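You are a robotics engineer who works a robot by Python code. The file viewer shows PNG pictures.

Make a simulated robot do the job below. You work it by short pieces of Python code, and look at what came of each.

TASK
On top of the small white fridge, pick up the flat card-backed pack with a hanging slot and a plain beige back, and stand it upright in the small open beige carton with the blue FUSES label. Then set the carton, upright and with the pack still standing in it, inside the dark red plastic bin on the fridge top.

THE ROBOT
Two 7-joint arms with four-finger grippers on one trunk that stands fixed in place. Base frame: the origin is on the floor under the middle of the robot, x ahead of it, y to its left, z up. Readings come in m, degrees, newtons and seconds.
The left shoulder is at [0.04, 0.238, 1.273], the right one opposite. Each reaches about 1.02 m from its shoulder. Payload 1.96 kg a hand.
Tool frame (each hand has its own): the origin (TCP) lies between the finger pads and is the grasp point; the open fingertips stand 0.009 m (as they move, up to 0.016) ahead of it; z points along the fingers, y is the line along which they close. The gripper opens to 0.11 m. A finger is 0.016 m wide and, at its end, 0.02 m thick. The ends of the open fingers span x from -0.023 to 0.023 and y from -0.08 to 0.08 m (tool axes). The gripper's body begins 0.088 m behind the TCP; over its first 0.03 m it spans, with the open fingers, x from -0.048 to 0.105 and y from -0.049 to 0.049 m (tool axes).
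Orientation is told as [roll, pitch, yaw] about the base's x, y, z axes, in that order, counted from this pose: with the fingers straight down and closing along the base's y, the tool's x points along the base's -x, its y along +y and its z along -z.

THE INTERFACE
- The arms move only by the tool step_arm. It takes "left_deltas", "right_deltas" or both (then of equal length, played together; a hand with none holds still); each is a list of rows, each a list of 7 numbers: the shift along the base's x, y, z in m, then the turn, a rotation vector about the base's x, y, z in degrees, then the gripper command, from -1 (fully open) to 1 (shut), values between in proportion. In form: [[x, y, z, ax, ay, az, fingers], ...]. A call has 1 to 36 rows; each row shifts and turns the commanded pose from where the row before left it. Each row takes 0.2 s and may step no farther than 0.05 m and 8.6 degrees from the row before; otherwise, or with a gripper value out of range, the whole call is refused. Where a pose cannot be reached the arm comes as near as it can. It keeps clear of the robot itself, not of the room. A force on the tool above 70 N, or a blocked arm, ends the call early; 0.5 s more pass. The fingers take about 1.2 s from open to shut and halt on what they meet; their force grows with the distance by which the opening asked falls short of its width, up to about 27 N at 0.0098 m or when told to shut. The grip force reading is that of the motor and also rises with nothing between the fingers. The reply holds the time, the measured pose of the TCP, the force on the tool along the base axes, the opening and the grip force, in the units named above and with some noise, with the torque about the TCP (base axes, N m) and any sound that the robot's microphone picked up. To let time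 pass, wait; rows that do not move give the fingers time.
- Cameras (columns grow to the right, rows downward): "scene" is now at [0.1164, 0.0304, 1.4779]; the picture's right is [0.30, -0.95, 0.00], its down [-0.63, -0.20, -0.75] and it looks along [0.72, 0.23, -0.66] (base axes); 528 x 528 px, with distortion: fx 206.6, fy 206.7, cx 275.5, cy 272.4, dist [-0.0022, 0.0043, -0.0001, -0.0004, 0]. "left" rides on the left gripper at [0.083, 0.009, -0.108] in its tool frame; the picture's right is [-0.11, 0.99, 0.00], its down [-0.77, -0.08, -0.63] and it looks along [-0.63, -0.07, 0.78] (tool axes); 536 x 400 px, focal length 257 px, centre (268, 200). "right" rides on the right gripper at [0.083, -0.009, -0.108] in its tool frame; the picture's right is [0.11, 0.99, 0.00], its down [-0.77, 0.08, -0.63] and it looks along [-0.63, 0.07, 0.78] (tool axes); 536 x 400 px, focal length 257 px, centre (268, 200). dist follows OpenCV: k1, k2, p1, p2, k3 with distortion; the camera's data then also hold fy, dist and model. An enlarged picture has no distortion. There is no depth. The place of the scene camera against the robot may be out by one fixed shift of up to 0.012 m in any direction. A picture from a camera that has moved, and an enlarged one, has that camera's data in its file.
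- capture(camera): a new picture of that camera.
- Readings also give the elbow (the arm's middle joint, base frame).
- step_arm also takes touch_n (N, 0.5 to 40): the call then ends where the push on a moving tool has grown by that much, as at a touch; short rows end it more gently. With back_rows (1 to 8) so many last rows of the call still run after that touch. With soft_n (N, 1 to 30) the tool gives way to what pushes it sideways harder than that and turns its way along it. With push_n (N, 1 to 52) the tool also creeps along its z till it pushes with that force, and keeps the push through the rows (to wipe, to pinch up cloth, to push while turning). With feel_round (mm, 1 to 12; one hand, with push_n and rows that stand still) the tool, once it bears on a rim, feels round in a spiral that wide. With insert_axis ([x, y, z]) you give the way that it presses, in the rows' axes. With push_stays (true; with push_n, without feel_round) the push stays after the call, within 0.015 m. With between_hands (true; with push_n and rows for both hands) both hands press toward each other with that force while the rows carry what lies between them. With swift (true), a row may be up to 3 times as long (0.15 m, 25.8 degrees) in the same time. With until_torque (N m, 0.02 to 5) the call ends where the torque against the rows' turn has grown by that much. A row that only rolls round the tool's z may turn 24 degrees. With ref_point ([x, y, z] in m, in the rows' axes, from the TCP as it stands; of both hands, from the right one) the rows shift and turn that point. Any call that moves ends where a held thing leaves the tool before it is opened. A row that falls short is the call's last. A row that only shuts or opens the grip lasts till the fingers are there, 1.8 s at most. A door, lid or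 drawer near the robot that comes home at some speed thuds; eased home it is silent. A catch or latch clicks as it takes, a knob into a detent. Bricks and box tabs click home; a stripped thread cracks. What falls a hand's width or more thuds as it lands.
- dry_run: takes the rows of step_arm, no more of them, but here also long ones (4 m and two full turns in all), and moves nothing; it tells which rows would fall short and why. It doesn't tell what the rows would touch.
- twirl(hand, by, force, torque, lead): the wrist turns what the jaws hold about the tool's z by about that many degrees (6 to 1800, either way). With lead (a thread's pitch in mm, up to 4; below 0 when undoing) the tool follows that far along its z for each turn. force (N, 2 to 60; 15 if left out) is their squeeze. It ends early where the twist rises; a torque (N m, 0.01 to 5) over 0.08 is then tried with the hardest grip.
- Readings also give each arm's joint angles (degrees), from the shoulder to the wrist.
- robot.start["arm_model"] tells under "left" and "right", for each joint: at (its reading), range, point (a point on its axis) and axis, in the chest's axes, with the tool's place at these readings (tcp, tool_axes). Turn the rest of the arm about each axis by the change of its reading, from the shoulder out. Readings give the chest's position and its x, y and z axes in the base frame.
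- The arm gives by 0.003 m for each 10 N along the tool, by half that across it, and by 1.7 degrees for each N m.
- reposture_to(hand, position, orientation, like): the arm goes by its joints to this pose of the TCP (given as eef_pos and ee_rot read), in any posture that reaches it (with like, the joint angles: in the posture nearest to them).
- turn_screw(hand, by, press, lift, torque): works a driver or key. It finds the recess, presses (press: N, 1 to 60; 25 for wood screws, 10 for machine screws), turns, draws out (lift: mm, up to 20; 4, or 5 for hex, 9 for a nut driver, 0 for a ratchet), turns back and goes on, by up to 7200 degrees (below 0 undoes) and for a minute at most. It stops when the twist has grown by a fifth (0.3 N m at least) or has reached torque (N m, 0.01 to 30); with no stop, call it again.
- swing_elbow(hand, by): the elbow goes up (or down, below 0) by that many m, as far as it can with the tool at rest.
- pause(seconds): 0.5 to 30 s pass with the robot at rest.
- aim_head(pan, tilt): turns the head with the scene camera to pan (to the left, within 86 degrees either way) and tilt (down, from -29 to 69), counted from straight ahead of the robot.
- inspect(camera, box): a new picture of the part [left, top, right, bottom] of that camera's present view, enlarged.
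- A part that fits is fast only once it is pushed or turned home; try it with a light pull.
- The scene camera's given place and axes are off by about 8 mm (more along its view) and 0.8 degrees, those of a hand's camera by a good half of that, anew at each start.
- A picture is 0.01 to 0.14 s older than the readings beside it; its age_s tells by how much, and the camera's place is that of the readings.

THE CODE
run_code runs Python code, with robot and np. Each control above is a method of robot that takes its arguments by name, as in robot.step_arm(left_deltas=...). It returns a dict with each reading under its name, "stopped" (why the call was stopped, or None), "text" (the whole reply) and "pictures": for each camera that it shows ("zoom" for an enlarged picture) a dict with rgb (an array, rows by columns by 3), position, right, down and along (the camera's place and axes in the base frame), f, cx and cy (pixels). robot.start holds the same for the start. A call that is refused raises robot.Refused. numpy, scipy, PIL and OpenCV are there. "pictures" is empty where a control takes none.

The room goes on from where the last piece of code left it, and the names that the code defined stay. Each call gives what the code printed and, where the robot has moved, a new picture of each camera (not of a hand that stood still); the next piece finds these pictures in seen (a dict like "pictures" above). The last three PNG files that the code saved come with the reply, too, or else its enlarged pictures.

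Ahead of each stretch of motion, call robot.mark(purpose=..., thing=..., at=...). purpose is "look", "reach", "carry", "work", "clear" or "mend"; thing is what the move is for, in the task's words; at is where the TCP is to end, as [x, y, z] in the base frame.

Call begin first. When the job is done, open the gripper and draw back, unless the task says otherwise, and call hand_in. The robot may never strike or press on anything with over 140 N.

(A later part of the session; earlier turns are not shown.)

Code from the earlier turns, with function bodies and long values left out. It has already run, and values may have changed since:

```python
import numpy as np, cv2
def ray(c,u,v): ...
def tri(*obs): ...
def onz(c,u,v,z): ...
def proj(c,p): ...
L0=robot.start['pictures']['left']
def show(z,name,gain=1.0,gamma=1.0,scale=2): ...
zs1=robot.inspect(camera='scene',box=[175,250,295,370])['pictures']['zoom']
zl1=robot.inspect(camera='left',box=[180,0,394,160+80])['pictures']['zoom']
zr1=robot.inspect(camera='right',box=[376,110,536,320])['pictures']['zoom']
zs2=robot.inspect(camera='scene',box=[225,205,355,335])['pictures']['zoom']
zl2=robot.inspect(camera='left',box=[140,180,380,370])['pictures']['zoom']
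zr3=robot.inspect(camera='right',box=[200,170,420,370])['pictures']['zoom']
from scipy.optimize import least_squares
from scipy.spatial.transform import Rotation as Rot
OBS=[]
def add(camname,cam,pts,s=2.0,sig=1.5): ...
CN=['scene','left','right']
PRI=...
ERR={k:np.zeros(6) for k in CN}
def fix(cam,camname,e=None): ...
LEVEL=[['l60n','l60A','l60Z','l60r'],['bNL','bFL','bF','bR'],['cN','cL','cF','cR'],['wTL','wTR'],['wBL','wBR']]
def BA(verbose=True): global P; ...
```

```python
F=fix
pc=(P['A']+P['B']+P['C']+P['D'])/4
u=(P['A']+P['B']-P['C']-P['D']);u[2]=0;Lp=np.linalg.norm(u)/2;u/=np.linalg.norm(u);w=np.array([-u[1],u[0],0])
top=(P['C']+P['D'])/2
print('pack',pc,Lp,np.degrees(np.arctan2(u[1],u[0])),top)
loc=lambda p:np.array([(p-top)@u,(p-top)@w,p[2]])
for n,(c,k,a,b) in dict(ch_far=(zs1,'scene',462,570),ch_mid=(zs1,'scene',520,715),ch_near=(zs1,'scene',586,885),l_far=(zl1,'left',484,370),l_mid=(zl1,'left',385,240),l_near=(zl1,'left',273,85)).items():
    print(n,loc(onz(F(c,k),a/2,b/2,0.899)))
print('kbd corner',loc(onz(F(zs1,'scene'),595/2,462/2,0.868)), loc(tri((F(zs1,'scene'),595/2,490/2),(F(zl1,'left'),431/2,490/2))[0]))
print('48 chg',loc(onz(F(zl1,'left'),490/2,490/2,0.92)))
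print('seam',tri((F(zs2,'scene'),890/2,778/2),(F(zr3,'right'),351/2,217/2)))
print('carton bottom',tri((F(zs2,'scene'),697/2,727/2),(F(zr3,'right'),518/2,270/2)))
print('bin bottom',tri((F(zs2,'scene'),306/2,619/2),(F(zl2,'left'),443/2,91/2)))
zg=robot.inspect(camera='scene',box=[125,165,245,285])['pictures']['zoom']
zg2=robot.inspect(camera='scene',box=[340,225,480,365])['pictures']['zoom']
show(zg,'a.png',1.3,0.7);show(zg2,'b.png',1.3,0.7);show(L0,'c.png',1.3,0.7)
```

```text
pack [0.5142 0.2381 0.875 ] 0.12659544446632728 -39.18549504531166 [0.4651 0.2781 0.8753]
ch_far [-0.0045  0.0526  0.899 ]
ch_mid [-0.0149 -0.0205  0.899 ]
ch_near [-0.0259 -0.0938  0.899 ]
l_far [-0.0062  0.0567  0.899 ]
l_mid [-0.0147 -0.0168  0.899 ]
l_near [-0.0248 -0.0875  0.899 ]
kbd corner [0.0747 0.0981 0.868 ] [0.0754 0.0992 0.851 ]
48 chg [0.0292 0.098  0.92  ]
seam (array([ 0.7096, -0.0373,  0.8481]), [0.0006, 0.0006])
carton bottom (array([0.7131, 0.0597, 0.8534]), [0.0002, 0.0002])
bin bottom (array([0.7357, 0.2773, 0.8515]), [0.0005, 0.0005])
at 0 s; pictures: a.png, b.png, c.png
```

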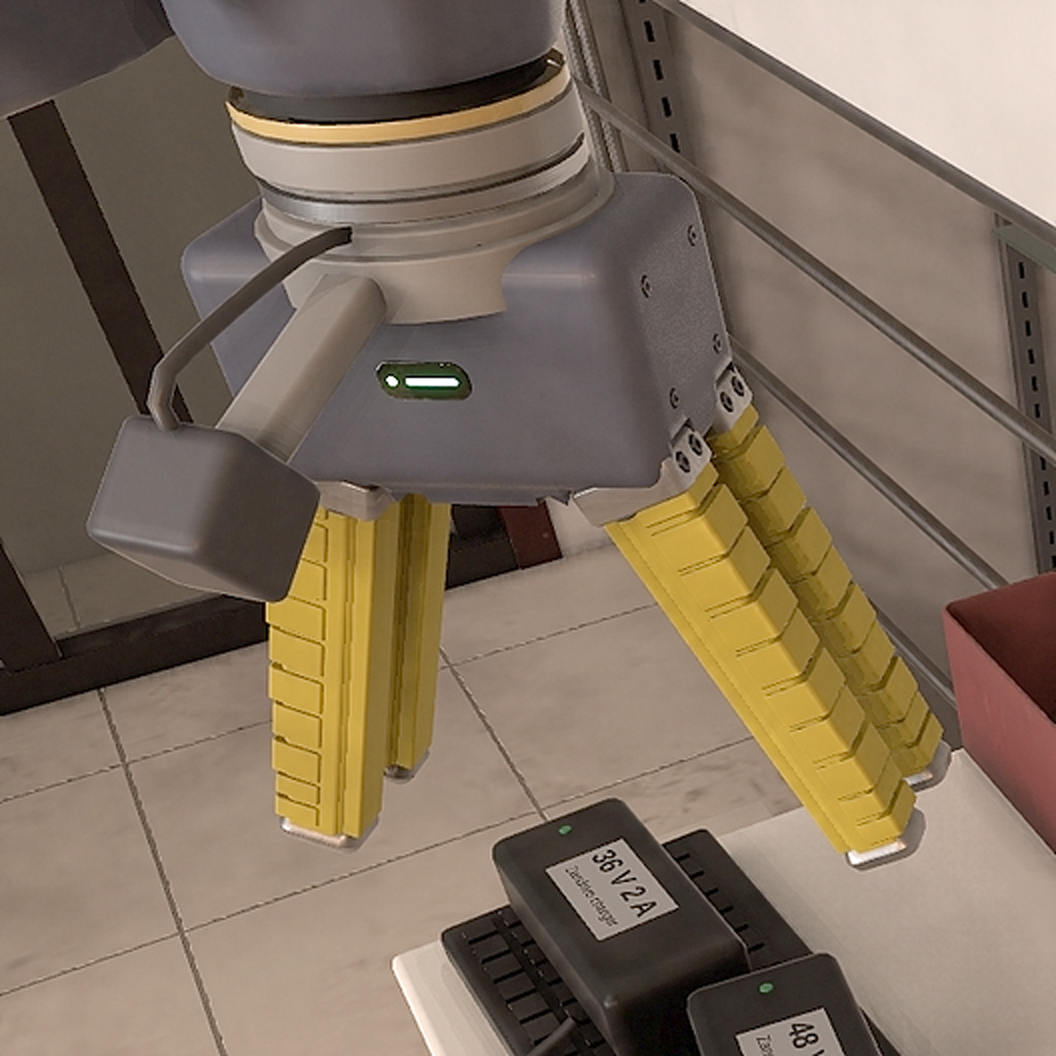

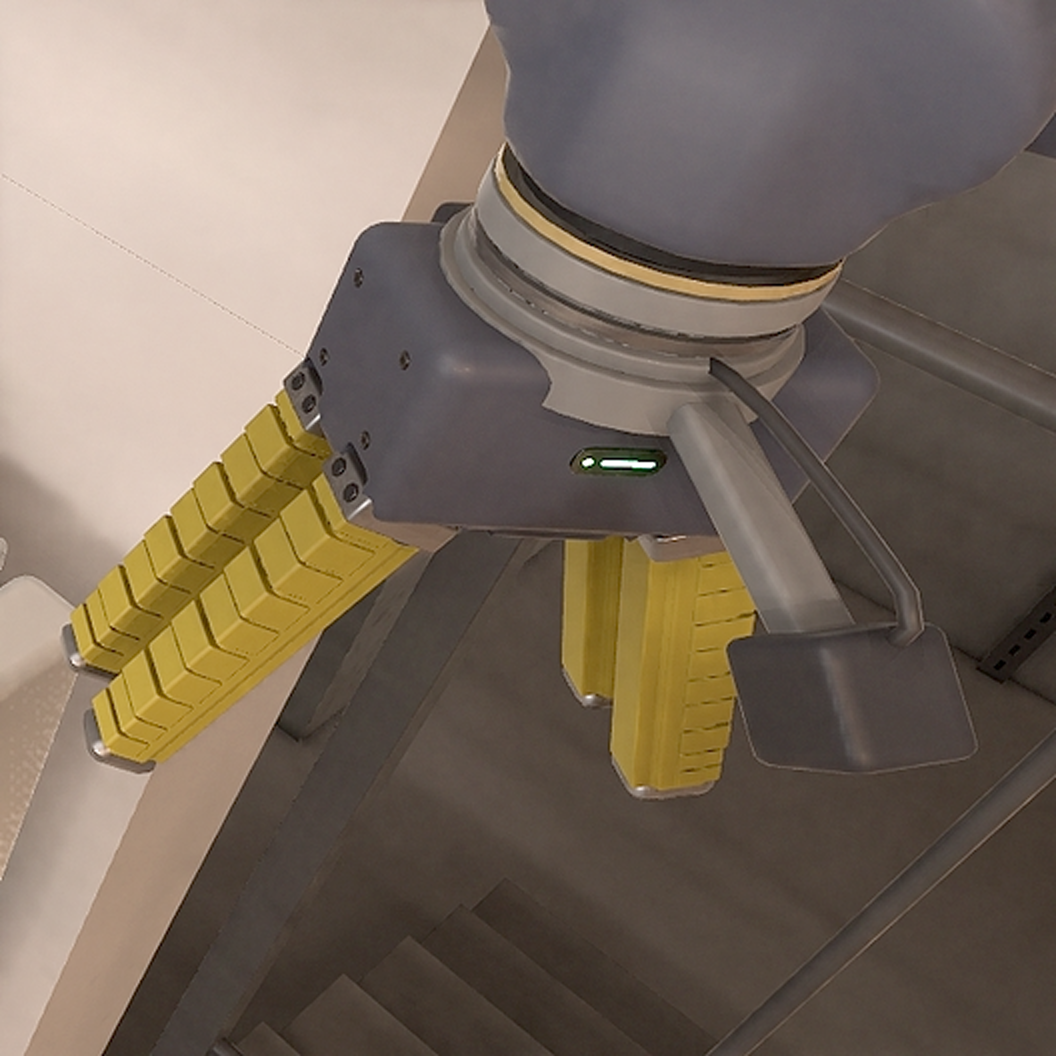

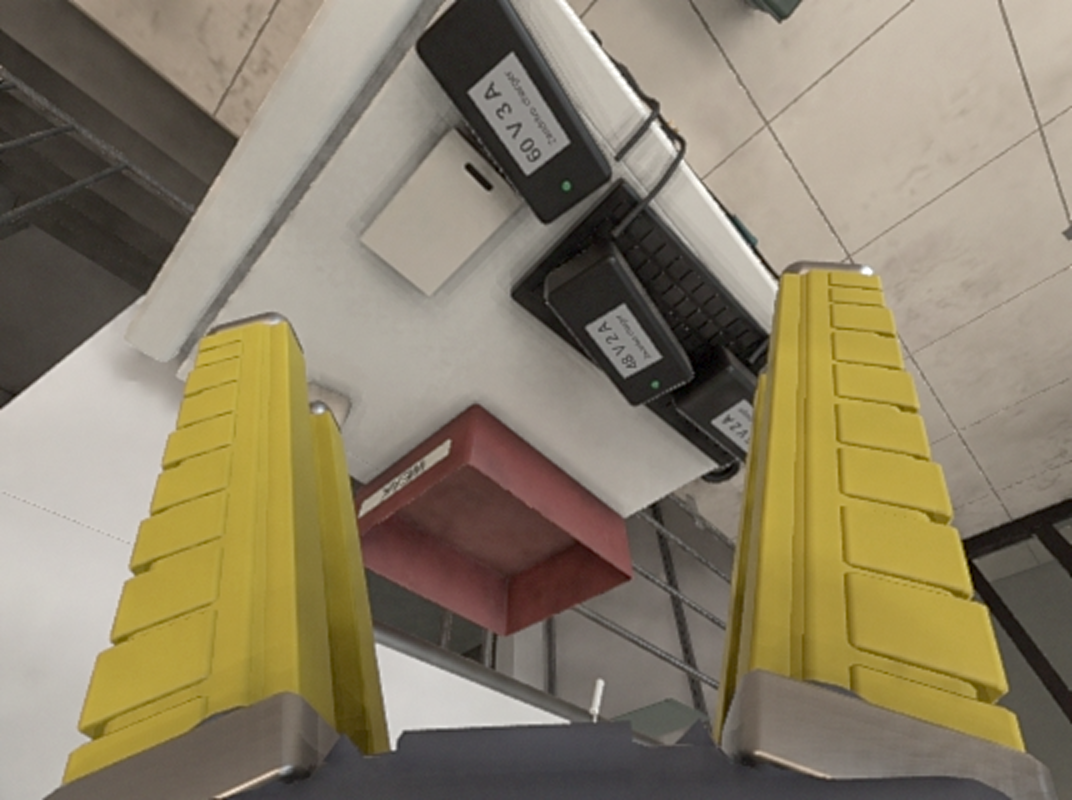

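```python
R_DOWN=np.diag([-1.,1,-1])
def Rof(rpy): return Rot.from_euler('xyz',rpy,degrees=True).as_matrix()@R_DOWN
def rpyof(R): return Rot.from_matrix(R@R_DOWN.T).as_euler('xyz',degrees=True)
S=robot.start
def tool_plane(c,uu,vv,p,R,ax=0,val=0.023):
    o,d=ray(c,uu,vv);o=R.T@(o-p);d=R.T@d;return o+d*(val-o[ax])/d[ax]
pL=np.array(S['left_eef_pos']);RL=Rof(S['left_ee_rot'])
for n,(a,b) in dict(r_in_tip=(790,275),r_in_base=(755,672),r_out_tip=(880,275),r_out_base=(1018,715),l_in_tip=(285,322),l_in_base=(298,692),l_out_tip=(200,340),l_out_base=(68,752)).items():
    print(n,tool_plane(F(L0,'left'),a/2,b/2,pL,RL))
for n,(a,b) in dict(r_in_tip=(838,850),r_in_base=(606,525),r_out_tip=(897,838),r_out_base=(685,492),l_in_tip=(360,838),l_in_base=(362,520),l_out_tip=(277,815)).items():
    print('scene',n,tool_plane(F(zg,'scene'),a/2,b/2,pL,RL))
AM=S['arm_model']['left'];CH=np.array(S['chest position'])
def fk(q,AM=AM):
    T=np.eye(4);pts=[]
    for i in range(7):
        pts.append(T[:3,:3]@np.array(AM['point'][i])+T[:3,3]+CH)
        Ri=Rot.from_rotvec(np.radians(q[i]-AM['at'][i])*np.array(AM['axis'][i])).as_matrix();pi=np.array(AM['point'][i])
        Ti=np.eye(4);Ti[:3,:3]=Ri;Ti[:3,3]=pi-Ri@pi;T=T@Ti
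    return T[:3,:3]@np.array(AM['tcp'])+T[:3,3]+CH, T[:3,:3]@np.array(AM['tool_axes']).T, pts
print(fk(AM['at'])[:2],RL)
```

```text
r_in_tip [0.023  0.0611 0.0049]
r_in_base [ 0.023   0.0252 -0.0812]
r_out_tip [0.023  0.0792 0.001 ]
r_out_base [ 0.023   0.048  -0.0861]
l_in_tip [ 0.023  -0.0594  0.0048]
l_in_base [ 0.023  -0.0243 -0.0811]
l_out_tip [ 0.023  -0.0785 -0.0003]
l_out_base [ 0.023  -0.0478 -0.0861]
scene r_in_tip [ 0.023  -0.0611  0.0062]
scene r_in_base [ 0.023  -0.0265 -0.0805]
scene r_out_tip [ 0.023  -0.0765  0.0019]
scene r_out_base [ 0.023  -0.0458 -0.0887]
scene l_in_tip [0.023  0.06   0.0076]
scene l_in_base [ 0.023   0.0276 -0.0803]
scene l_out_tip [0.023  0.0788 0.0012]
(array([0.4251, 0.3127, 1.2128]), array([[-0.9758, -0.2187, -0.0007],
       [-0.2187,  0.9758, -0.0022],
       [ 0.0012, -0.0019, -1.    ]])) [[-0.9759 -0.2181 -0.0013]
 [-0.2181  0.9759 -0.0021]
 [ 0.0017 -0.0017 -1.    ]]
at 0 s; pictures: none, as the robot has not moved
```

```python
UP=np.array([0,0,1.])
def hv(h): return np.array([np.cos(np.radians(h)),np.sin(np.radians(h)),0])
def Rt(head,tilt,camfar):
    # tilt from straight down toward heading; camfar: camera on far/upper side
    t=np.radians(tilt);z=np.sin(t)*hv(head)-np.cos(t)*UP;x=np.cos(t)*hv(head)+np.sin(t)*UP
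    if not camfar:x=-x
    return np.array([x,np.cross(z,x),z]).T
lo=np.array(AM['range'])[:,0];hi=np.array(AM['range'])[:,1]
def ik(p,R,q0,wq=1e-5,ez=None):
    def f(q):
        pp,RR,pts=fk(q);r=list((pp-p)*10)+list(Rot.from_matrix(RR@R.T).as_rotvec())+list((q-q0)*wq)
        if ez is not None:r.append((pts[3][2]-ez)*1)
        return r
    s=least_squares(f,np.clip(q0,lo+.5,hi-.5),bounds=(lo,hi));return s.x,np.linalg.norm(s.fun[:6])
rng=np.random.default_rng(0)
def sols(p,R,ez,n=25):
    out=[]
    for i in range(n):
        q0=np.array([80,40,-70,90,0,0,0.]);q0[4:]=rng.uniform(lo[4:],hi[4:])
        q,e=ik(p,R,q0,1e-6,ez)
        if e<2e-3 and abs(fk(q)[2][3][2]-ez)<.01 and not any(np.abs(q-o).max()<10 for o in out): out.append(q)
    return out
g=top+0.028*u;g[2]=0.872
K=dict(G1=(g,Rt(-39,5,False)),G1f=(g,Rt(-39,5,True)),P1=(np.array([.803,.06,.95]),Rt(-25,80,True)),P1f=(np.array([.803,.06,.95]),Rt(-25,80,False)),
 G2=(np.array([.778,.072,.895]),Rt(-25,20,True)),B=(np.array([.87,.29,.898]),Rt(5,20,True)))
for n,(p,R) in K.items():
    for ez in (1.3,1.2,1.1):
        for q in sols(p,R,ez,12): print(n,ez,np.round(q),fk(q)[2][3].round(2))
```

```text
G1 1.3 [  99.   45. -132.  118.   89.  -60.   55.] [0.37 0.53 1.3 ]
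G1 1.3 [  99.   45. -132.  118. -123.   60. -158.] [0.37 0.53 1.3 ]
G1 1.2 [  77.   52. -102.  118.   93.  -83.   55.] [0.33 0.57 1.2 ]
G1 1.1 [  53.   51.  -70.  118. -150.  106.  170.] [0.29 0.56 1.1 ]
G1 1.1 [  53.   51.  -70.  118.   97. -106.   57.] [0.29 0.56 1.1 ]
G1f 1.3 [  99.   45. -132.  118. -123.   60.   22.] [0.37 0.53 1.3 ]
G1f 1.3 [  99.   45. -132.  118.   89.  -60. -125.] [0.37 0.53 1.3 ]
G1f 1.2 [  77.   52. -102.  118. -135.   83.    7.] [0.33 0.57 1.2 ]
G1f 1.2 [  77.   52. -102.  118.   93.  -83. -125.] [0.33 0.57 1.2 ]
G1f 1.1 [  53.   51.  -70.  118.   97. -106. -123.] [0.29 0.56 1.1 ]
G1f 1.1 [  53.   51.  -70.  118. -150.  106.  -10.] [0.29 0.56 1.1 ]
P1 1.2 [  83.   23. -124.   84.  135.   52.  121.] [0.45 0.39 1.2 ]
P1 1.2 [  83.   23. -124.   84.  -18.  -52.  -32.] [0.45 0.39 1.2 ]
P1 1.1 [ 65.  28. -93.  84. -18. -39. -65.] [0.41 0.42 1.1 ]
P1 1.1 [ 65.  28. -93.  84. 142.  39.  95.] [0.41 0.42 1.1 ]
P1f 1.2 [  83.   23. -124.   84.  135.   52.  -59.] [0.45 0.39 1.2 ]
P1f 1.2 [  83.   23. -124.   84.  -18.  -52.  148.] [0.45 0.39 1.2 ]
P1f 1.1 [ 65.  28. -93.  84. -18. -39. 115.] [0.41 0.42 1.1 ]
P1f 1.1 [ 65.  28. -93.  84. 142.  39. -85.] [0.41 0.42 1.1 ]
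G2 1.3 [  97.    8. -137.   65.  120.  -41. -143.] [0.48 0.28 1.3 ]
G2 1.3 [  97.    8. -137.   65.  -81.   41.   16.] [0.48 0.28 1.3 ]
G2 1.2 [  81.   17. -100.   65. -120.   67.   10.] [0.47 0.34 1.2 ]
G2 1.2 [  81.   17. -100.   65.   96.  -67. -133.] [0.47 0.33 1.2 ]
G2 1.1 [  65.   15.  -66.   65. -152.   90.   -7.] [0.44 0.32 1.1 ]
G2 1.1 [  65.   15.  -66.   65.   81.  -90. -134.] [0.44 0.32 1.1 ]
B 1.2 [  81.   18. -103.   34.  107.  -66. -137.] [0.46 0.34 1.2 ]
B 1.2 [  81.   18. -103.   34. -108.   66.    7.] [0.46 0.34 1.2 ]
B 1.1 [  63.    3.    2.   34.   27.  -92. -151.] [0.45 0.26 1.1 ]
at 0 s; pictures: none, as the robot has not moved
```

```python
from scipy.spatial.transform import Slerp
def seg(p0,R0,p1,R1,g,n=None,step=0.04,ang=7.0,g0=None):
    rv=Rot.from_matrix(R1@R0.T).as_rotvec(degrees=True);d=np.array(p1)-p0
    if n is None:n=max(1,int(np.ceil(max(np.linalg.norm(d)/step,np.linalg.norm(rv)/ang))))
    return [list(d/n)+list(rv/n)+[g if g0 is None else g0+(g-g0)*(i+1)/n] for i in range(n)]
def chain(p,R,wps,**k):
    rows=[]
    for (p1,R1,g) in wps:
        rows+=seg(p,R,p1,R1,g,**k);p,R=np.array(p1),R1
    return [[float(x) for x in r] for r in rows]
G1p,G1R=K['G1'];P1p,P1R=K['P1']
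rows=chain(pL,RL,[(G1p+[0,0,.08],G1R,-1),(G1p,G1R,-1)],step=1,ang=200)
r=robot.dry_run(left_deltas=rows);print(r)
rows=chain(pL,RL,[(G1p+[0,0,.08],G1R,-1),(G1p,G1R,-1),(G1p+[0,0,.12],G1R,-1),(P1p+[0,0,.1],P1R,-1),(P1p,P1R,-1)],step=1,ang=200)
r=robot.dry_run(left_deltas=rows);print(r)
```

```text
{'stopped': None, 'text': 'every row is in reach', 'every row is in reach': '', 'pictures': {}}
{'stopped': None, 'text': 'left hand would fall short: row 4, 5 (row 4: joint 3, 7 at its end (1 is at the shoulder); short by 0.239 m and 107.0 degrees; another posture of the arm reaches the last pose)', 'left hand would fall short': 'row 4, 5 (row 4: joint 3, 7 at its end (1 is at the shoulder); short by 0.239 m and 107.0 degrees; another posture of the arm reaches the last pose)', 'pictures': {}}
at 0 s; pictures: scene
```

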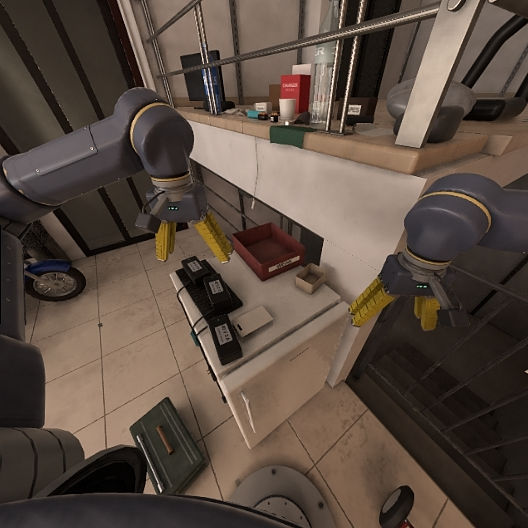

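```python
qa,e=ik(G1p+[0.0,0,.13],G1R,np.array([99,45,-132,118,-123,60,-158.]),1e-6,1.33);print(qa,e)
Pp=P1p-0.05*hv(-25)+[0,0,.10]
qb,e=ik(Pp,P1R,np.array([83,23,-124,84,-18,-52,-32.]),1e-6,1.25);print(qb,e)
path=[fk(qa+(qb-qa)*t) for t in np.linspace(0,1,21)]
for p,R,pts in path[::2]: print(p.round(3),R[:,2].round(2),R[:,0].round(2),pts[3].round(2))
wps=[(G1p+[0,0,.08],G1R,-1),(G1p,G1R,-1)]+[(p,R,-1) for p,R,_ in path]+[(P1p+[0,0,.08],P1R,-1),(P1p,P1R,-1)]
r=robot.dry_run(left_deltas=chain(pL,RL,wps,step=1,ang=200));print(r['text'])
wps2=wps+[(P1p-0.06*hv(-25)+[0,0,.03],P1R,-1),(K['G2'][0]+[-0.03,0.015,.1],K['G2'][1],-1),(*K['G2'],-1),(K['G2'][0]+[0,0,.13],K['G2'][1],-1),(K['B'][0]+[0,0,.13],K['B'][1],-1),(*K['B'],-1)]
r=robot.dry_run(left_deltas=chain(pL,RL,wps2,step=1,ang=200));print(r['text'])
```

```text
[ 103.9396   52.1938 -115.8976  124.1509 -117.2383   81.4109 -171.1708] 2.3606958922018493e-09
[  88.8544   32.7362 -117.4289  102.2833   -5.0984  -54.8878  -47.5126] 3.922004987716676e-09
[0.487 0.26  1.002] [ 0.07 -0.05 -1.  ] [-0.77  0.63 -0.09] [0.33 0.57 1.33]
[0.488 0.207 0.996] [ 0.02 -0.25 -0.97] [-0.88  0.46 -0.14] [0.34 0.56 1.32]
[0.493 0.155 1.   ] [-0.   -0.45 -0.9 ] [-0.96  0.25 -0.12] [0.35 0.55 1.32]
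[0.506 0.107 1.012] [ 0.01 -0.62 -0.79] [-1.    0.01 -0.02] [0.36 0.54 1.31]
[0.529 0.067 1.028] [ 0.07 -0.75 -0.66] [-0.97 -0.21  0.15] [0.38 0.53 1.3 ]
[0.561 0.038 1.045] [ 0.17 -0.84 -0.52] [-0.85 -0.39  0.35] [0.39 0.52 1.3 ]
[0.6   0.021 1.06 ] [ 0.31 -0.87 -0.39] [-0.66 -0.49  0.57] [0.4  0.5  1.29]
[0.644 0.018 1.069] [ 0.47 -0.83 -0.29] [-0.43 -0.5   0.75] [0.4  0.49 1.28]
[0.688 0.028 1.07 ] [ 0.63 -0.74 -0.22] [-0.19 -0.42  0.89] [0.41 0.48 1.27]
[0.727 0.05  1.064] [ 0.78 -0.6  -0.18] [ 0.02 -0.27  0.96] [0.42 0.47 1.26]
[0.758 0.081 1.05 ] [ 0.89 -0.42 -0.17] [ 0.16 -0.07  0.98] [0.43 0.45 1.25]
every row is in reach
every row is in reach
at 0 s; pictures: scene
```

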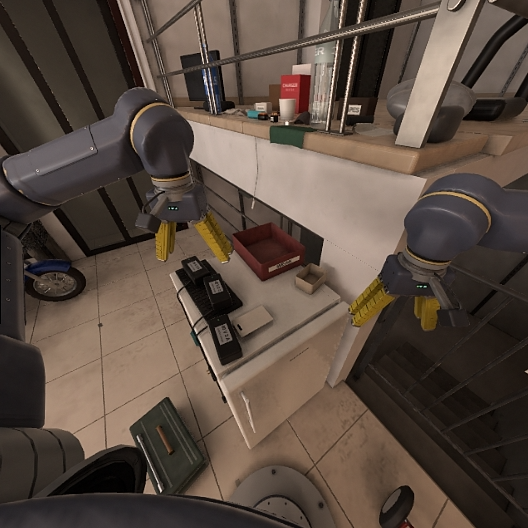

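```python
cur=dict(p=pL.copy(),R=RL.copy(),g=-1.0)
def rows_from(poses,gs):
    rows=[];p,R=cur['p'],cur['R']
    for (p1,R1),g in zip(poses,gs):
        rows.append([float(x) for x in list(p1-p)+list(Rot.from_matrix(R1@R.T).as_rotvec(degrees=True))+[g]]);p,R=p1,R1
    return rows
def smooth(wps,g=None,step=0.04,ang=7.5,ease=True,nmin=2):
    from scipy.interpolate import PchipInterpolator
    ps=np.array([cur['p']]+[np.array(w_[0],float) for w_ in wps]);Rs=Rot.from_matrix([cur['R']]+[w_[1] for w_ in wps])
    d=[max(np.linalg.norm(ps[i+1]-ps[i])/step,np.degrees((Rs[i+1]*Rs[i].inv()).magnitude())/ang,1e-3) for i in range(len(wps))]
    s=np.r_[0,np.cumsum(d)];pi=PchipInterpolator(s,ps);sl=Slerp(s,Rs)
    n=max(nmin,int(np.ceil(s[-1]))+(2 if ease else 0))
    while True:
        v=np.ones(n)
        if ease and n>=4: v[0]=.45;v[-1]=.35;v[-2]=.75
        t=np.clip(np.cumsum(v)/v.sum()*s[-1],0,s[-1])
        g1=cur['g'] if g is None else g
        rows=rows_from([(pi(x),sl(x).as_matrix()) for x in t],[cur['g']+(g1-cur['g'])*min(1,(i+1)/max(1,n*0.6)) for i in range(n)])
        a=np.array(rows)
        if np.linalg.norm(a[:,:3],axis=1).max()<0.049 and np.linalg.norm(a[:,3:6],axis=1).max()<8.4: return rows
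        n+=1
def go(rows,**k):
    global last
    r=robot.step_arm(left_deltas=rows,**k);last=r
    cur['p']=np.array(r['left_eef_pos']);cur['R']=Rof(r['left_ee_rot']);cur['g']=rows[-1][6]
    print('stopped',r['stopped']);print('\n'.join(l for l in r['text'].split('\n') if not l.startswith(('right','chest','head'))))
    return r
pre=G1p+[0,0,.075]
robot.mark(purpose='reach',thing='flat card-backed pack',at=[float(x) for x in G1p])
rows=smooth([(pre+[-.005,.005,.08],G1R),(pre,G1R)],g=-0.85);print(len(rows))
print(robot.dry_run(left_deltas=rows)['text'])
r=go(rows)
```

```text
11
every row is in reach
stopped None
time_s: 2.7
left_eef_pos: [0.4854, 0.2592, 0.9446]
left_ee_rot: [0.1, -5.0, -38.8]
left_force: [-0.1, 0.7, -0.2]
left_torque: [0.03, 0.02, 0.0]
left_width: 0.1023
left_finger_force: 0.5
left_joint angles: [97.3, 51.3, -117.1, 122.7, -122.8, 77.3, -167.6]
left_elbow: [0.3384, 0.567, 1.293]
left joints allow a turn about the tool's z of: [10.0, -360.0]
at 3 s; pictures: scene, left
```

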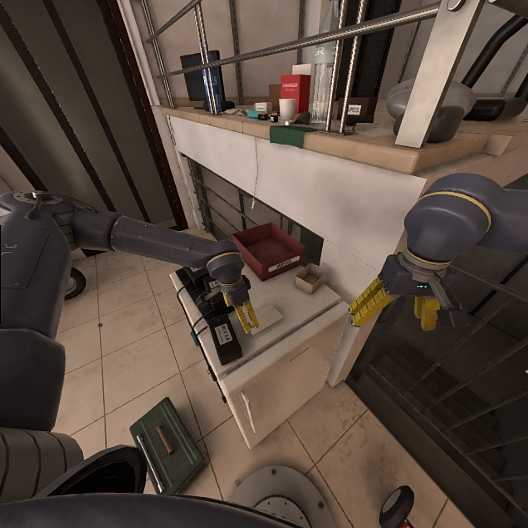

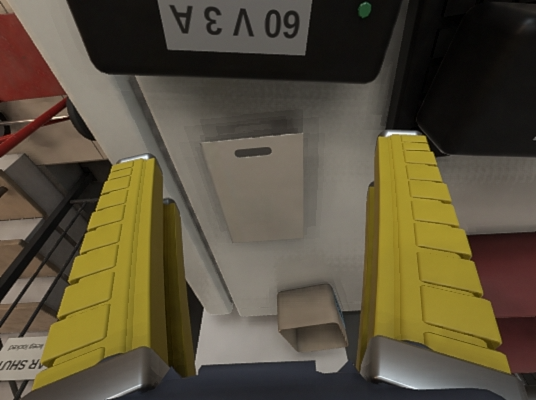

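```python
L1=seen['left'];print({k:v for k,v in L1.items() if k!='rgb'})
for n in ['A','B','C','D','slot','led60','l60n','l60A','cN','cL','cF','cR']: print(n,proj(F(L1,'left'),P[n]))
zl4=robot.inspect(camera='left',box=[160,110,360,260])['pictures']['zoom']
zl5=robot.inspect(camera='left',box=[250,270,370,360])['pictures']['zoom']
zl6=robot.inspect(camera='left',box=[130,0,400,200])['pictures']['zoom']
show(zl4,'a.png',1.3,0.7);show(zl5,'b.png',1.3,0.7);show(zl6,'c.png',1.3,0.7)
```

```text
{'position': array([0.42  , 0.3243, 1.0432]), 'right': array([0.7056, 0.7085, 0.0104]), 'down': array([ 0.5047, -0.5128,  0.6945]), 'along': array([ 0.4974, -0.4847, -0.7194]), 'f': 256.9, 'cx': 268.0, 'cy': 200.0, 'age_s': 0.036}
A [317.3358 215.1821]
B [239.9432 220.2764]
C [205.7171  90.7121]
D [325.9189  80.7993]
slot [266.3854 103.9228]
led60 [364.8057   6.3157]
l60n [303.2505  54.0615]
l60A [162.7281  47.4689]
cN [278.794  333.0177]
cL [335.0053 324.7603]
cF [346.9055 348.599 ]
cR [297.3233 354.1815]
at 3 s; pictures: a.png, b.png, c.png
```

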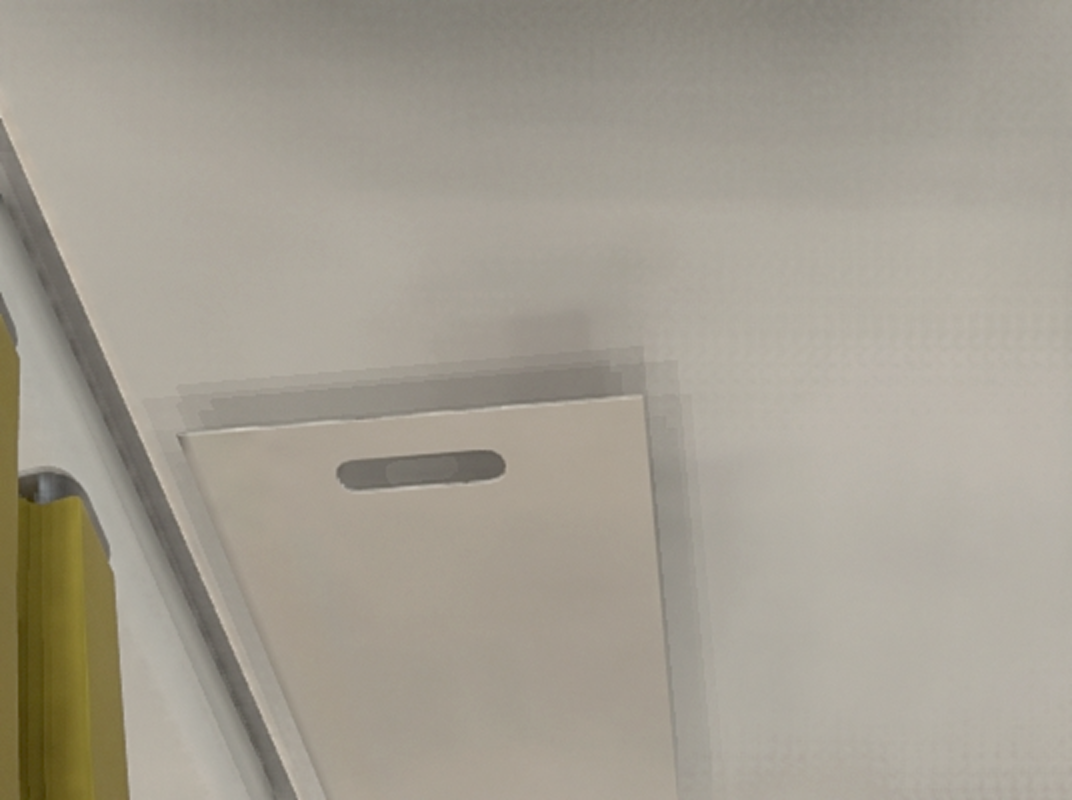

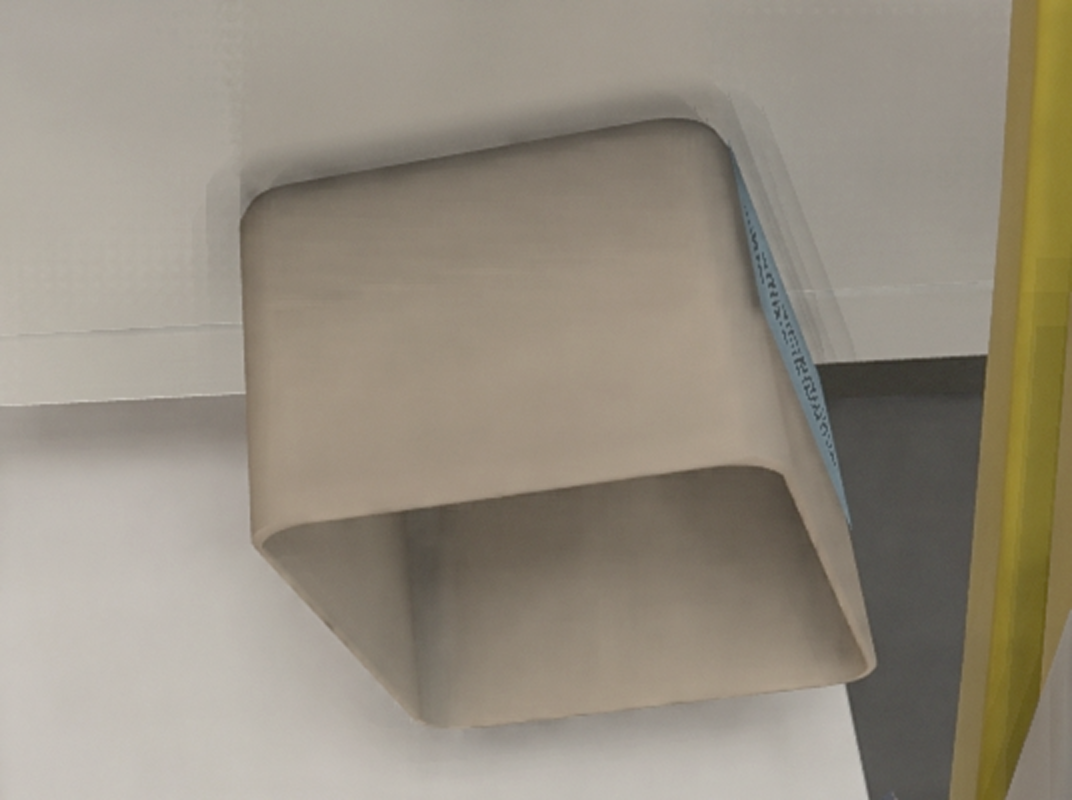

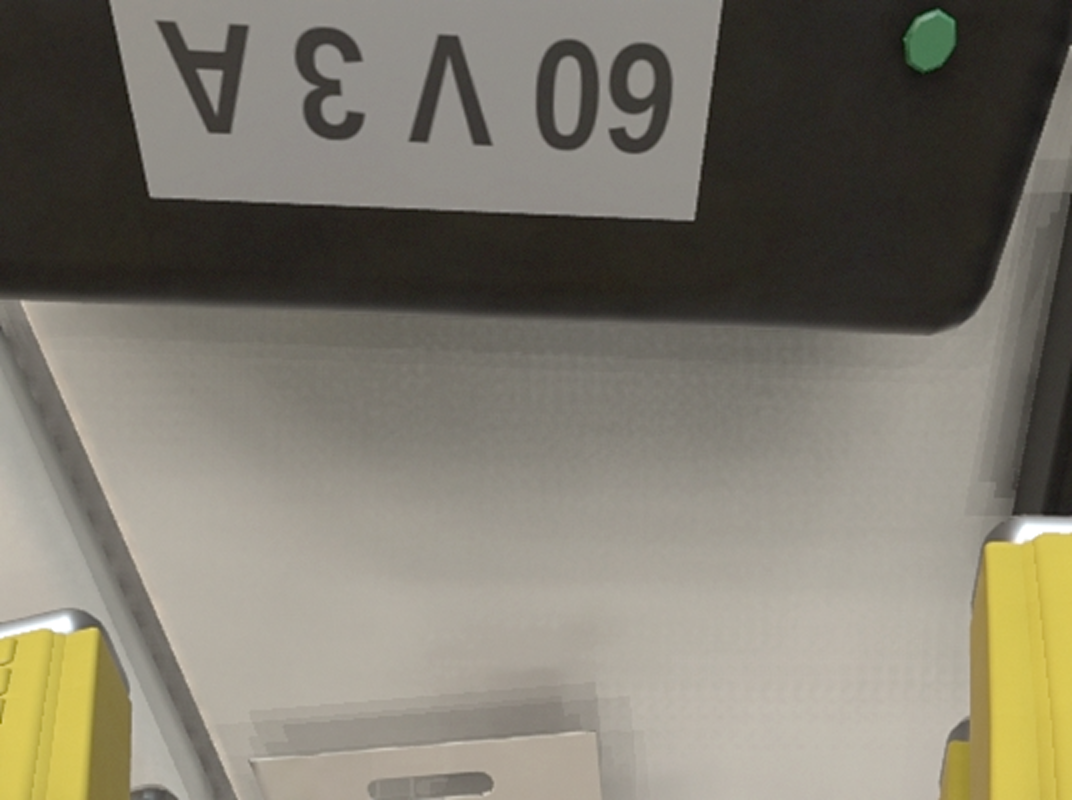

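```python
zs4=robot.inspect(camera='scene',box=[215,280,303,368])['pictures']['zoom']
zl7=robot.inspect(camera='left',box=[170,120,340,250])['pictures']['zoom']
zr4=robot.inspect(camera='right',box=[400,140,510,230])['pictures']['zoom']
show(zs4,'a.png',1.3,0.7);show(zl7,'b.png',1.3,0.7);show(zr4,'c.png',1.3,0.7)
```

```text
at 3 s; pictures: a.png, b.png, c.png
```

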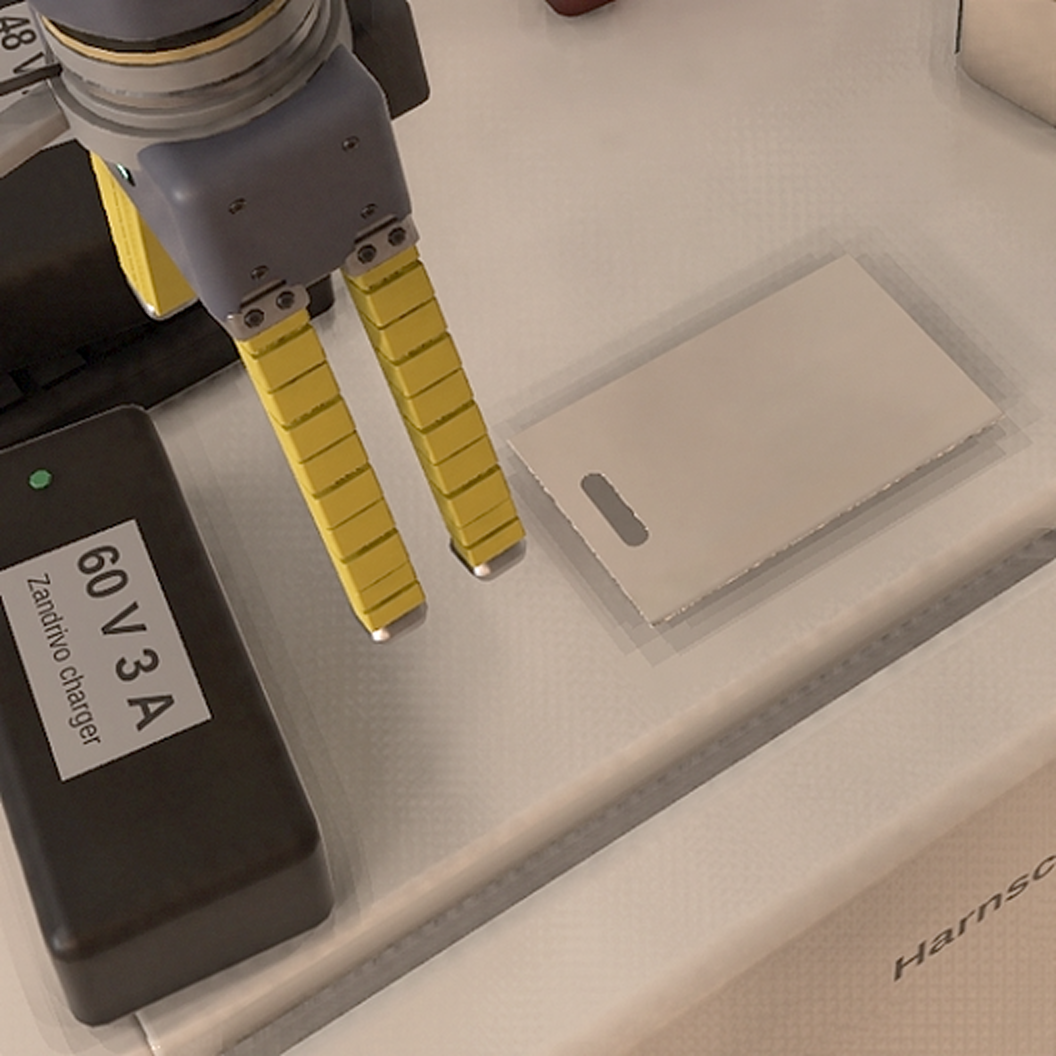

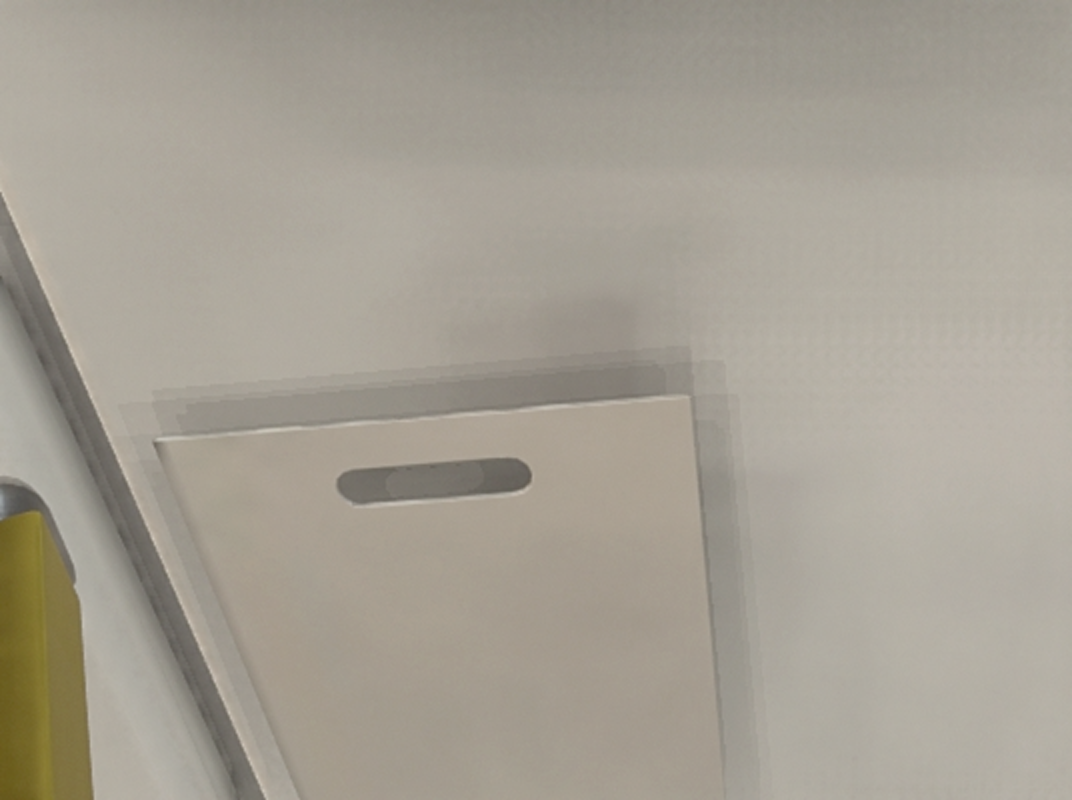

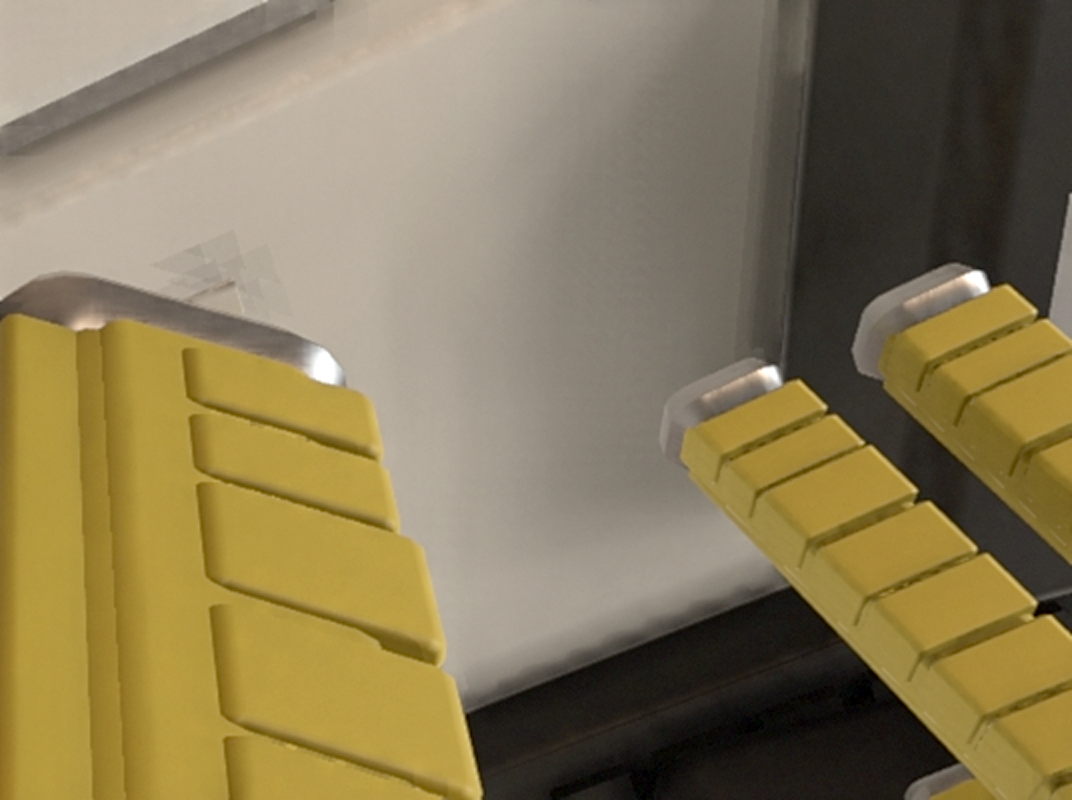

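```python
zl8=robot.inspect(camera='left',box=[200,190,340,280])['pictures']['zoom']
show(zl8,'a.png',1.3,0.7)
add('scene',zs4,dict(A2=(848,254),B2=(1003,413),C2=(652,625),D2=(507,441),slot2=(614,509)))
add('left',zl7,dict(C2=(153,439),D2=(691,395),slot2=(434,481)))
add('left',zl6,dict(led60=(930,40),l60n=(695,220),l60A=(150,197)))
add('right',zr4,dict(C2=(236,282)),sig=3)
add('left',L1,dict(A2=(303,237),B2=(233,241.5)),s=1,sig=1.0)
LEVEL.append(['A2','B2','C2','D2','slot2'])
BA()
```

```text
rms 2.412306691530651
{'scene': array([-0.0043,  0.0025, -0.0085,  0.7716,  0.8455,  0.7619]), 'left': array([ 0.0003,  0.0014,  0.0002, -0.5215,  0.224 , -0.391 ]), 'right': array([-0.0017, -0.003 , -0.0028, -0.124 , -0.1856, -0.5037])}
A [0.5911 0.2283 0.8733] [0.0028 0.0023 0.0051]
A2 [0.6414 0.1472 0.8682] [0.0038 0.0026 0.0053]
B [0.5438 0.1676 0.8712] [0.0023 0.002  0.0047]
B2 [0.5928 0.0855 0.8671] [0.0044 0.0024 0.0061]
C [0.4433 0.2487 0.8711] [0.0016 0.002  0.0045]
C2 [0.4872 0.1653 0.8718] [0.0017 0.0018 0.0042]
D [0.4929 0.3085 0.8726] [0.0018 0.0021 0.0046]
D2 [0.5372 0.2271 0.871 ] [0.0018 0.002  0.0043]
bF [1.1055 0.3504 0.9513] [0.0079 0.0061 0.0059]
bFL [0.9273 0.4993 0.9513] [0.0065 0.0054 0.006 ]
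bFin [1.1049 0.3483 0.8564] [0.0098 0.0063 0.0078]
bNL [0.7382 0.2798 0.9513] [0.0045 0.0033 0.0059]
bR [0.9149 0.1263 0.9514] [0.0071 0.0046 0.0059]
cF [0.854  0.0866 0.9113] [0.0063 0.0042 0.0055]
cL [0.7512 0.1318 0.9112] [0.005  0.0038 0.0055]
cN [0.7182 0.0573 0.9113] [0.0049 0.0033 0.0055]
cR [0.8173 0.0103 0.9114] [0.0063 0.0039 0.0055]
cord [1.2739 0.5273 0.9381] [0.0273 0.0115 0.0136]
l36A [0.6795 0.5295 0.9181] [0.0031 0.0037 0.0056]
l36Z [0.687  0.6085 0.9187] [0.0036 0.0045 0.006 ]
l36n [0.7215 0.5874 0.9176] [0.0038 0.0046 0.006 ]
l36r [0.6465 0.5524 0.9182] [0.003  0.0037 0.0056]
l48A [0.5811 0.3771 0.9184] [0.0021 0.0024 0.0047]
l48Z [0.6051 0.4538 0.9186] [0.0025 0.0029 0.0051]
l48n [0.6336 0.4256 0.9184] [0.0025 0.0029 0.005 ]
l48r [0.5537 0.4054 0.9194] [0.0021 0.0024 0.0048]
l60A [0.4127 0.2622 0.897 ] [0.0014 0.0018 0.0042]
l60Z [0.436  0.3391 0.8977] [0.0017 0.0019 0.0045]
l60n [0.4638 0.3103 0.8971] [0.0016 0.0018 0.0044]
l60r [0.3852 0.2915 0.8973] [0.0015 0.0018 0.0044]
led36 [0.7188 0.6196 0.9183] [0.0039 0.0048 0.0061]
led48 [0.6375 0.4572 0.9191] [0.0026 0.0032 0.0052]
led60 [0.4679 0.3419 0.898 ] [0.0017 0.0019 0.0046]
slot [0.4774 0.2707 0.8712] [0.0017 0.0019 0.0045]
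slot2 [0.5221 0.188  0.8716] [0.0017 0.0019 0.0042]
wBL [0.7609 0.2548 0.8939] [0.0031 0.0031 0.0051]
wBR [0.8886 0.1446 0.8939] [0.0042 0.0039 0.0051]
wTL [0.761  0.2554 0.9178] [0.0031 0.0031 0.005 ]
wTR [0.8882 0.1451 0.9183] [0.0041 0.0039 0.005 ]
wall [0.9133 0.0495 1.0108] [0.0055 0.0042 0.005 ]
out A2 left [-13.6514  24.2634]
out B2 left [-5.097  23.0921]
at 3 s; pictures: a.png
```

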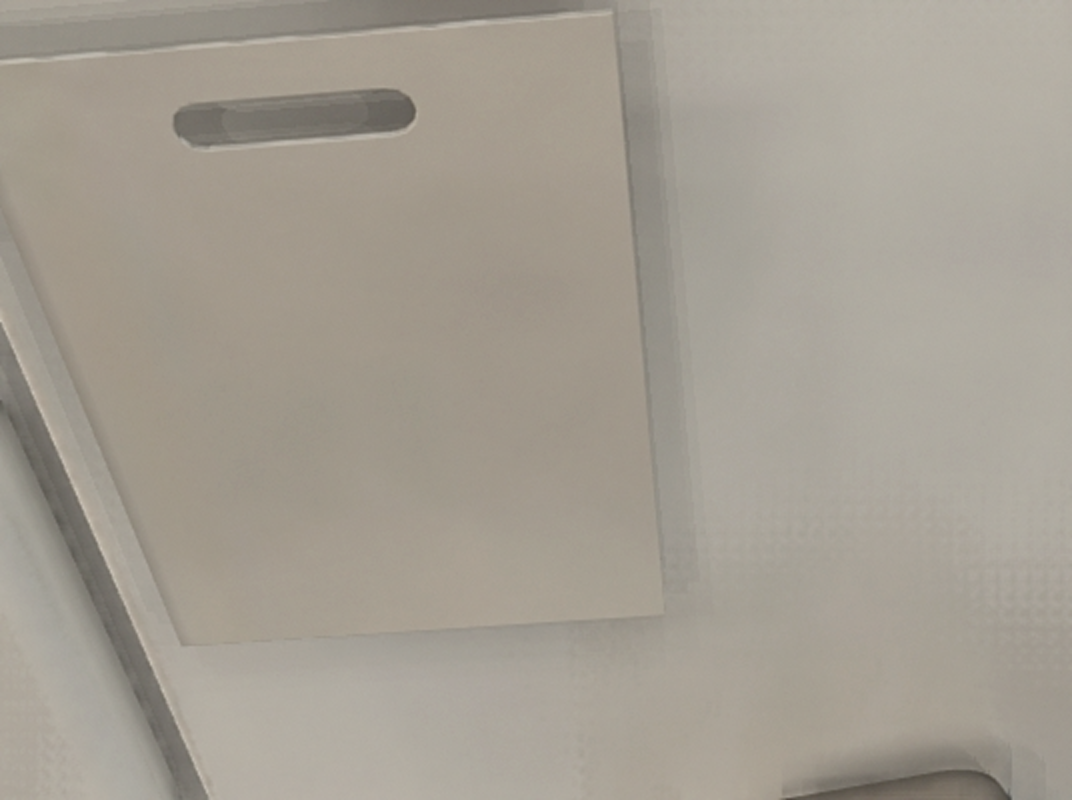

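```python
OBS[:]=[o for o in OBS if o[2] is not L1]
add('left',zl8,dict(A2=(663,614),B2=(183,645),D2=(613,11),slot2=(295,119)))
BA(False);print(ERR)
for n in ['A2','B2','C2','D2','slot2','led60','cN','cL','cF','cR','bNL','bFL','bF','bR','wall']:print(n,P[n])
u=(P['A2']+P['B2']-P['C2']-P['D2']);u[2]=0;Lp=np.linalg.norm(u)/2;u/=np.linalg.norm(u);w=np.array([-u[1],u[0],0])
top=(P['C2']+P['D2'])/2;hp=np.degrees(np.arctan2(u[1],u[0]))
print(top,Lp,hp,np.linalg.norm(P['C2']-P['D2']),np.linalg.norm(P['A2']-P['B2']))
print('seam',tri((F(zs2,'scene'),890/2,778/2),(F(zr3,'right'),351/2,217/2)))
print('carton bottom',tri((F(zs2,'scene'),697/2,727/2),(F(zr3,'right'),518/2,270/2)))
print('bin bottom',tri((F(zs2,'scene'),306/2,619/2),(F(zl2,'left'),443/2,91/2)))
print('kbd', (tri((F(zs1,'scene'),595/2,490/2),(F(zl1,'left'),431/2,490/2))))
zs5=robot.inspect(camera='scene',box=[270,240,345,315])['pictures']['zoom']
zr5=robot.inspect(camera='right',box=[262,228,352,298])['pictures']['zoom']
zl9=robot.inspect(camera='left',box=[265,280,360,358])['pictures']['zoom']
show(zs5,'a.png',1.3,0.7);show(zr5,'b.png',1.3,0.7);show(zl9,'c.png',1.3,0.7)
```

```text
{'scene': array([-0.0021,  0.0012, -0.0076,  0.5227,  0.7637,  0.9923]), 'left': array([-0.0021,  0.0024,  0.0004, -0.2183,  0.3284, -0.2497]), 'right': array([-0.0021, -0.0039, -0.0024,  0.0844, -0.0911, -0.2997])}
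A2 [0.6354 0.145  0.8718]
B2 [0.586  0.0839 0.872 ]
C2 [0.4855 0.1645 0.8719]
D2 [0.5353 0.226  0.8716]
slot2 [0.5204 0.187  0.8718]
led60 [0.4666 0.3404 0.8987]
cN [0.7157 0.0562 0.9101]
cL [0.7487 0.1304 0.91  ]
cF [0.8504 0.085  0.9102]
cR [0.8137 0.0091 0.9102]
bNL [0.7377 0.2782 0.9492]
bFL [0.9264 0.4974 0.9491]
bF [1.1021 0.3478 0.9491]
bR [0.9124 0.1246 0.9492]
wall [0.9103 0.0478 1.0086]
[0.5104 0.1952 0.8718] 0.12882128646480037 -38.86938468130657 0.07916843986060079 0.07859245984526925
seam (array([ 0.7136, -0.0406,  0.8455]), [0.0008, 0.0008])
carton bottom (array([0.7169, 0.0573, 0.8509]), [0.0003, 0.0003])
bin bottom (array([0.74 , 0.277, 0.849]), [0.0005, 0.0005])
kbd (array([0.5889, 0.3071, 0.8481]), [0.003, 0.003])
at 3 s; pictures: a.png, b.png, c.png
```

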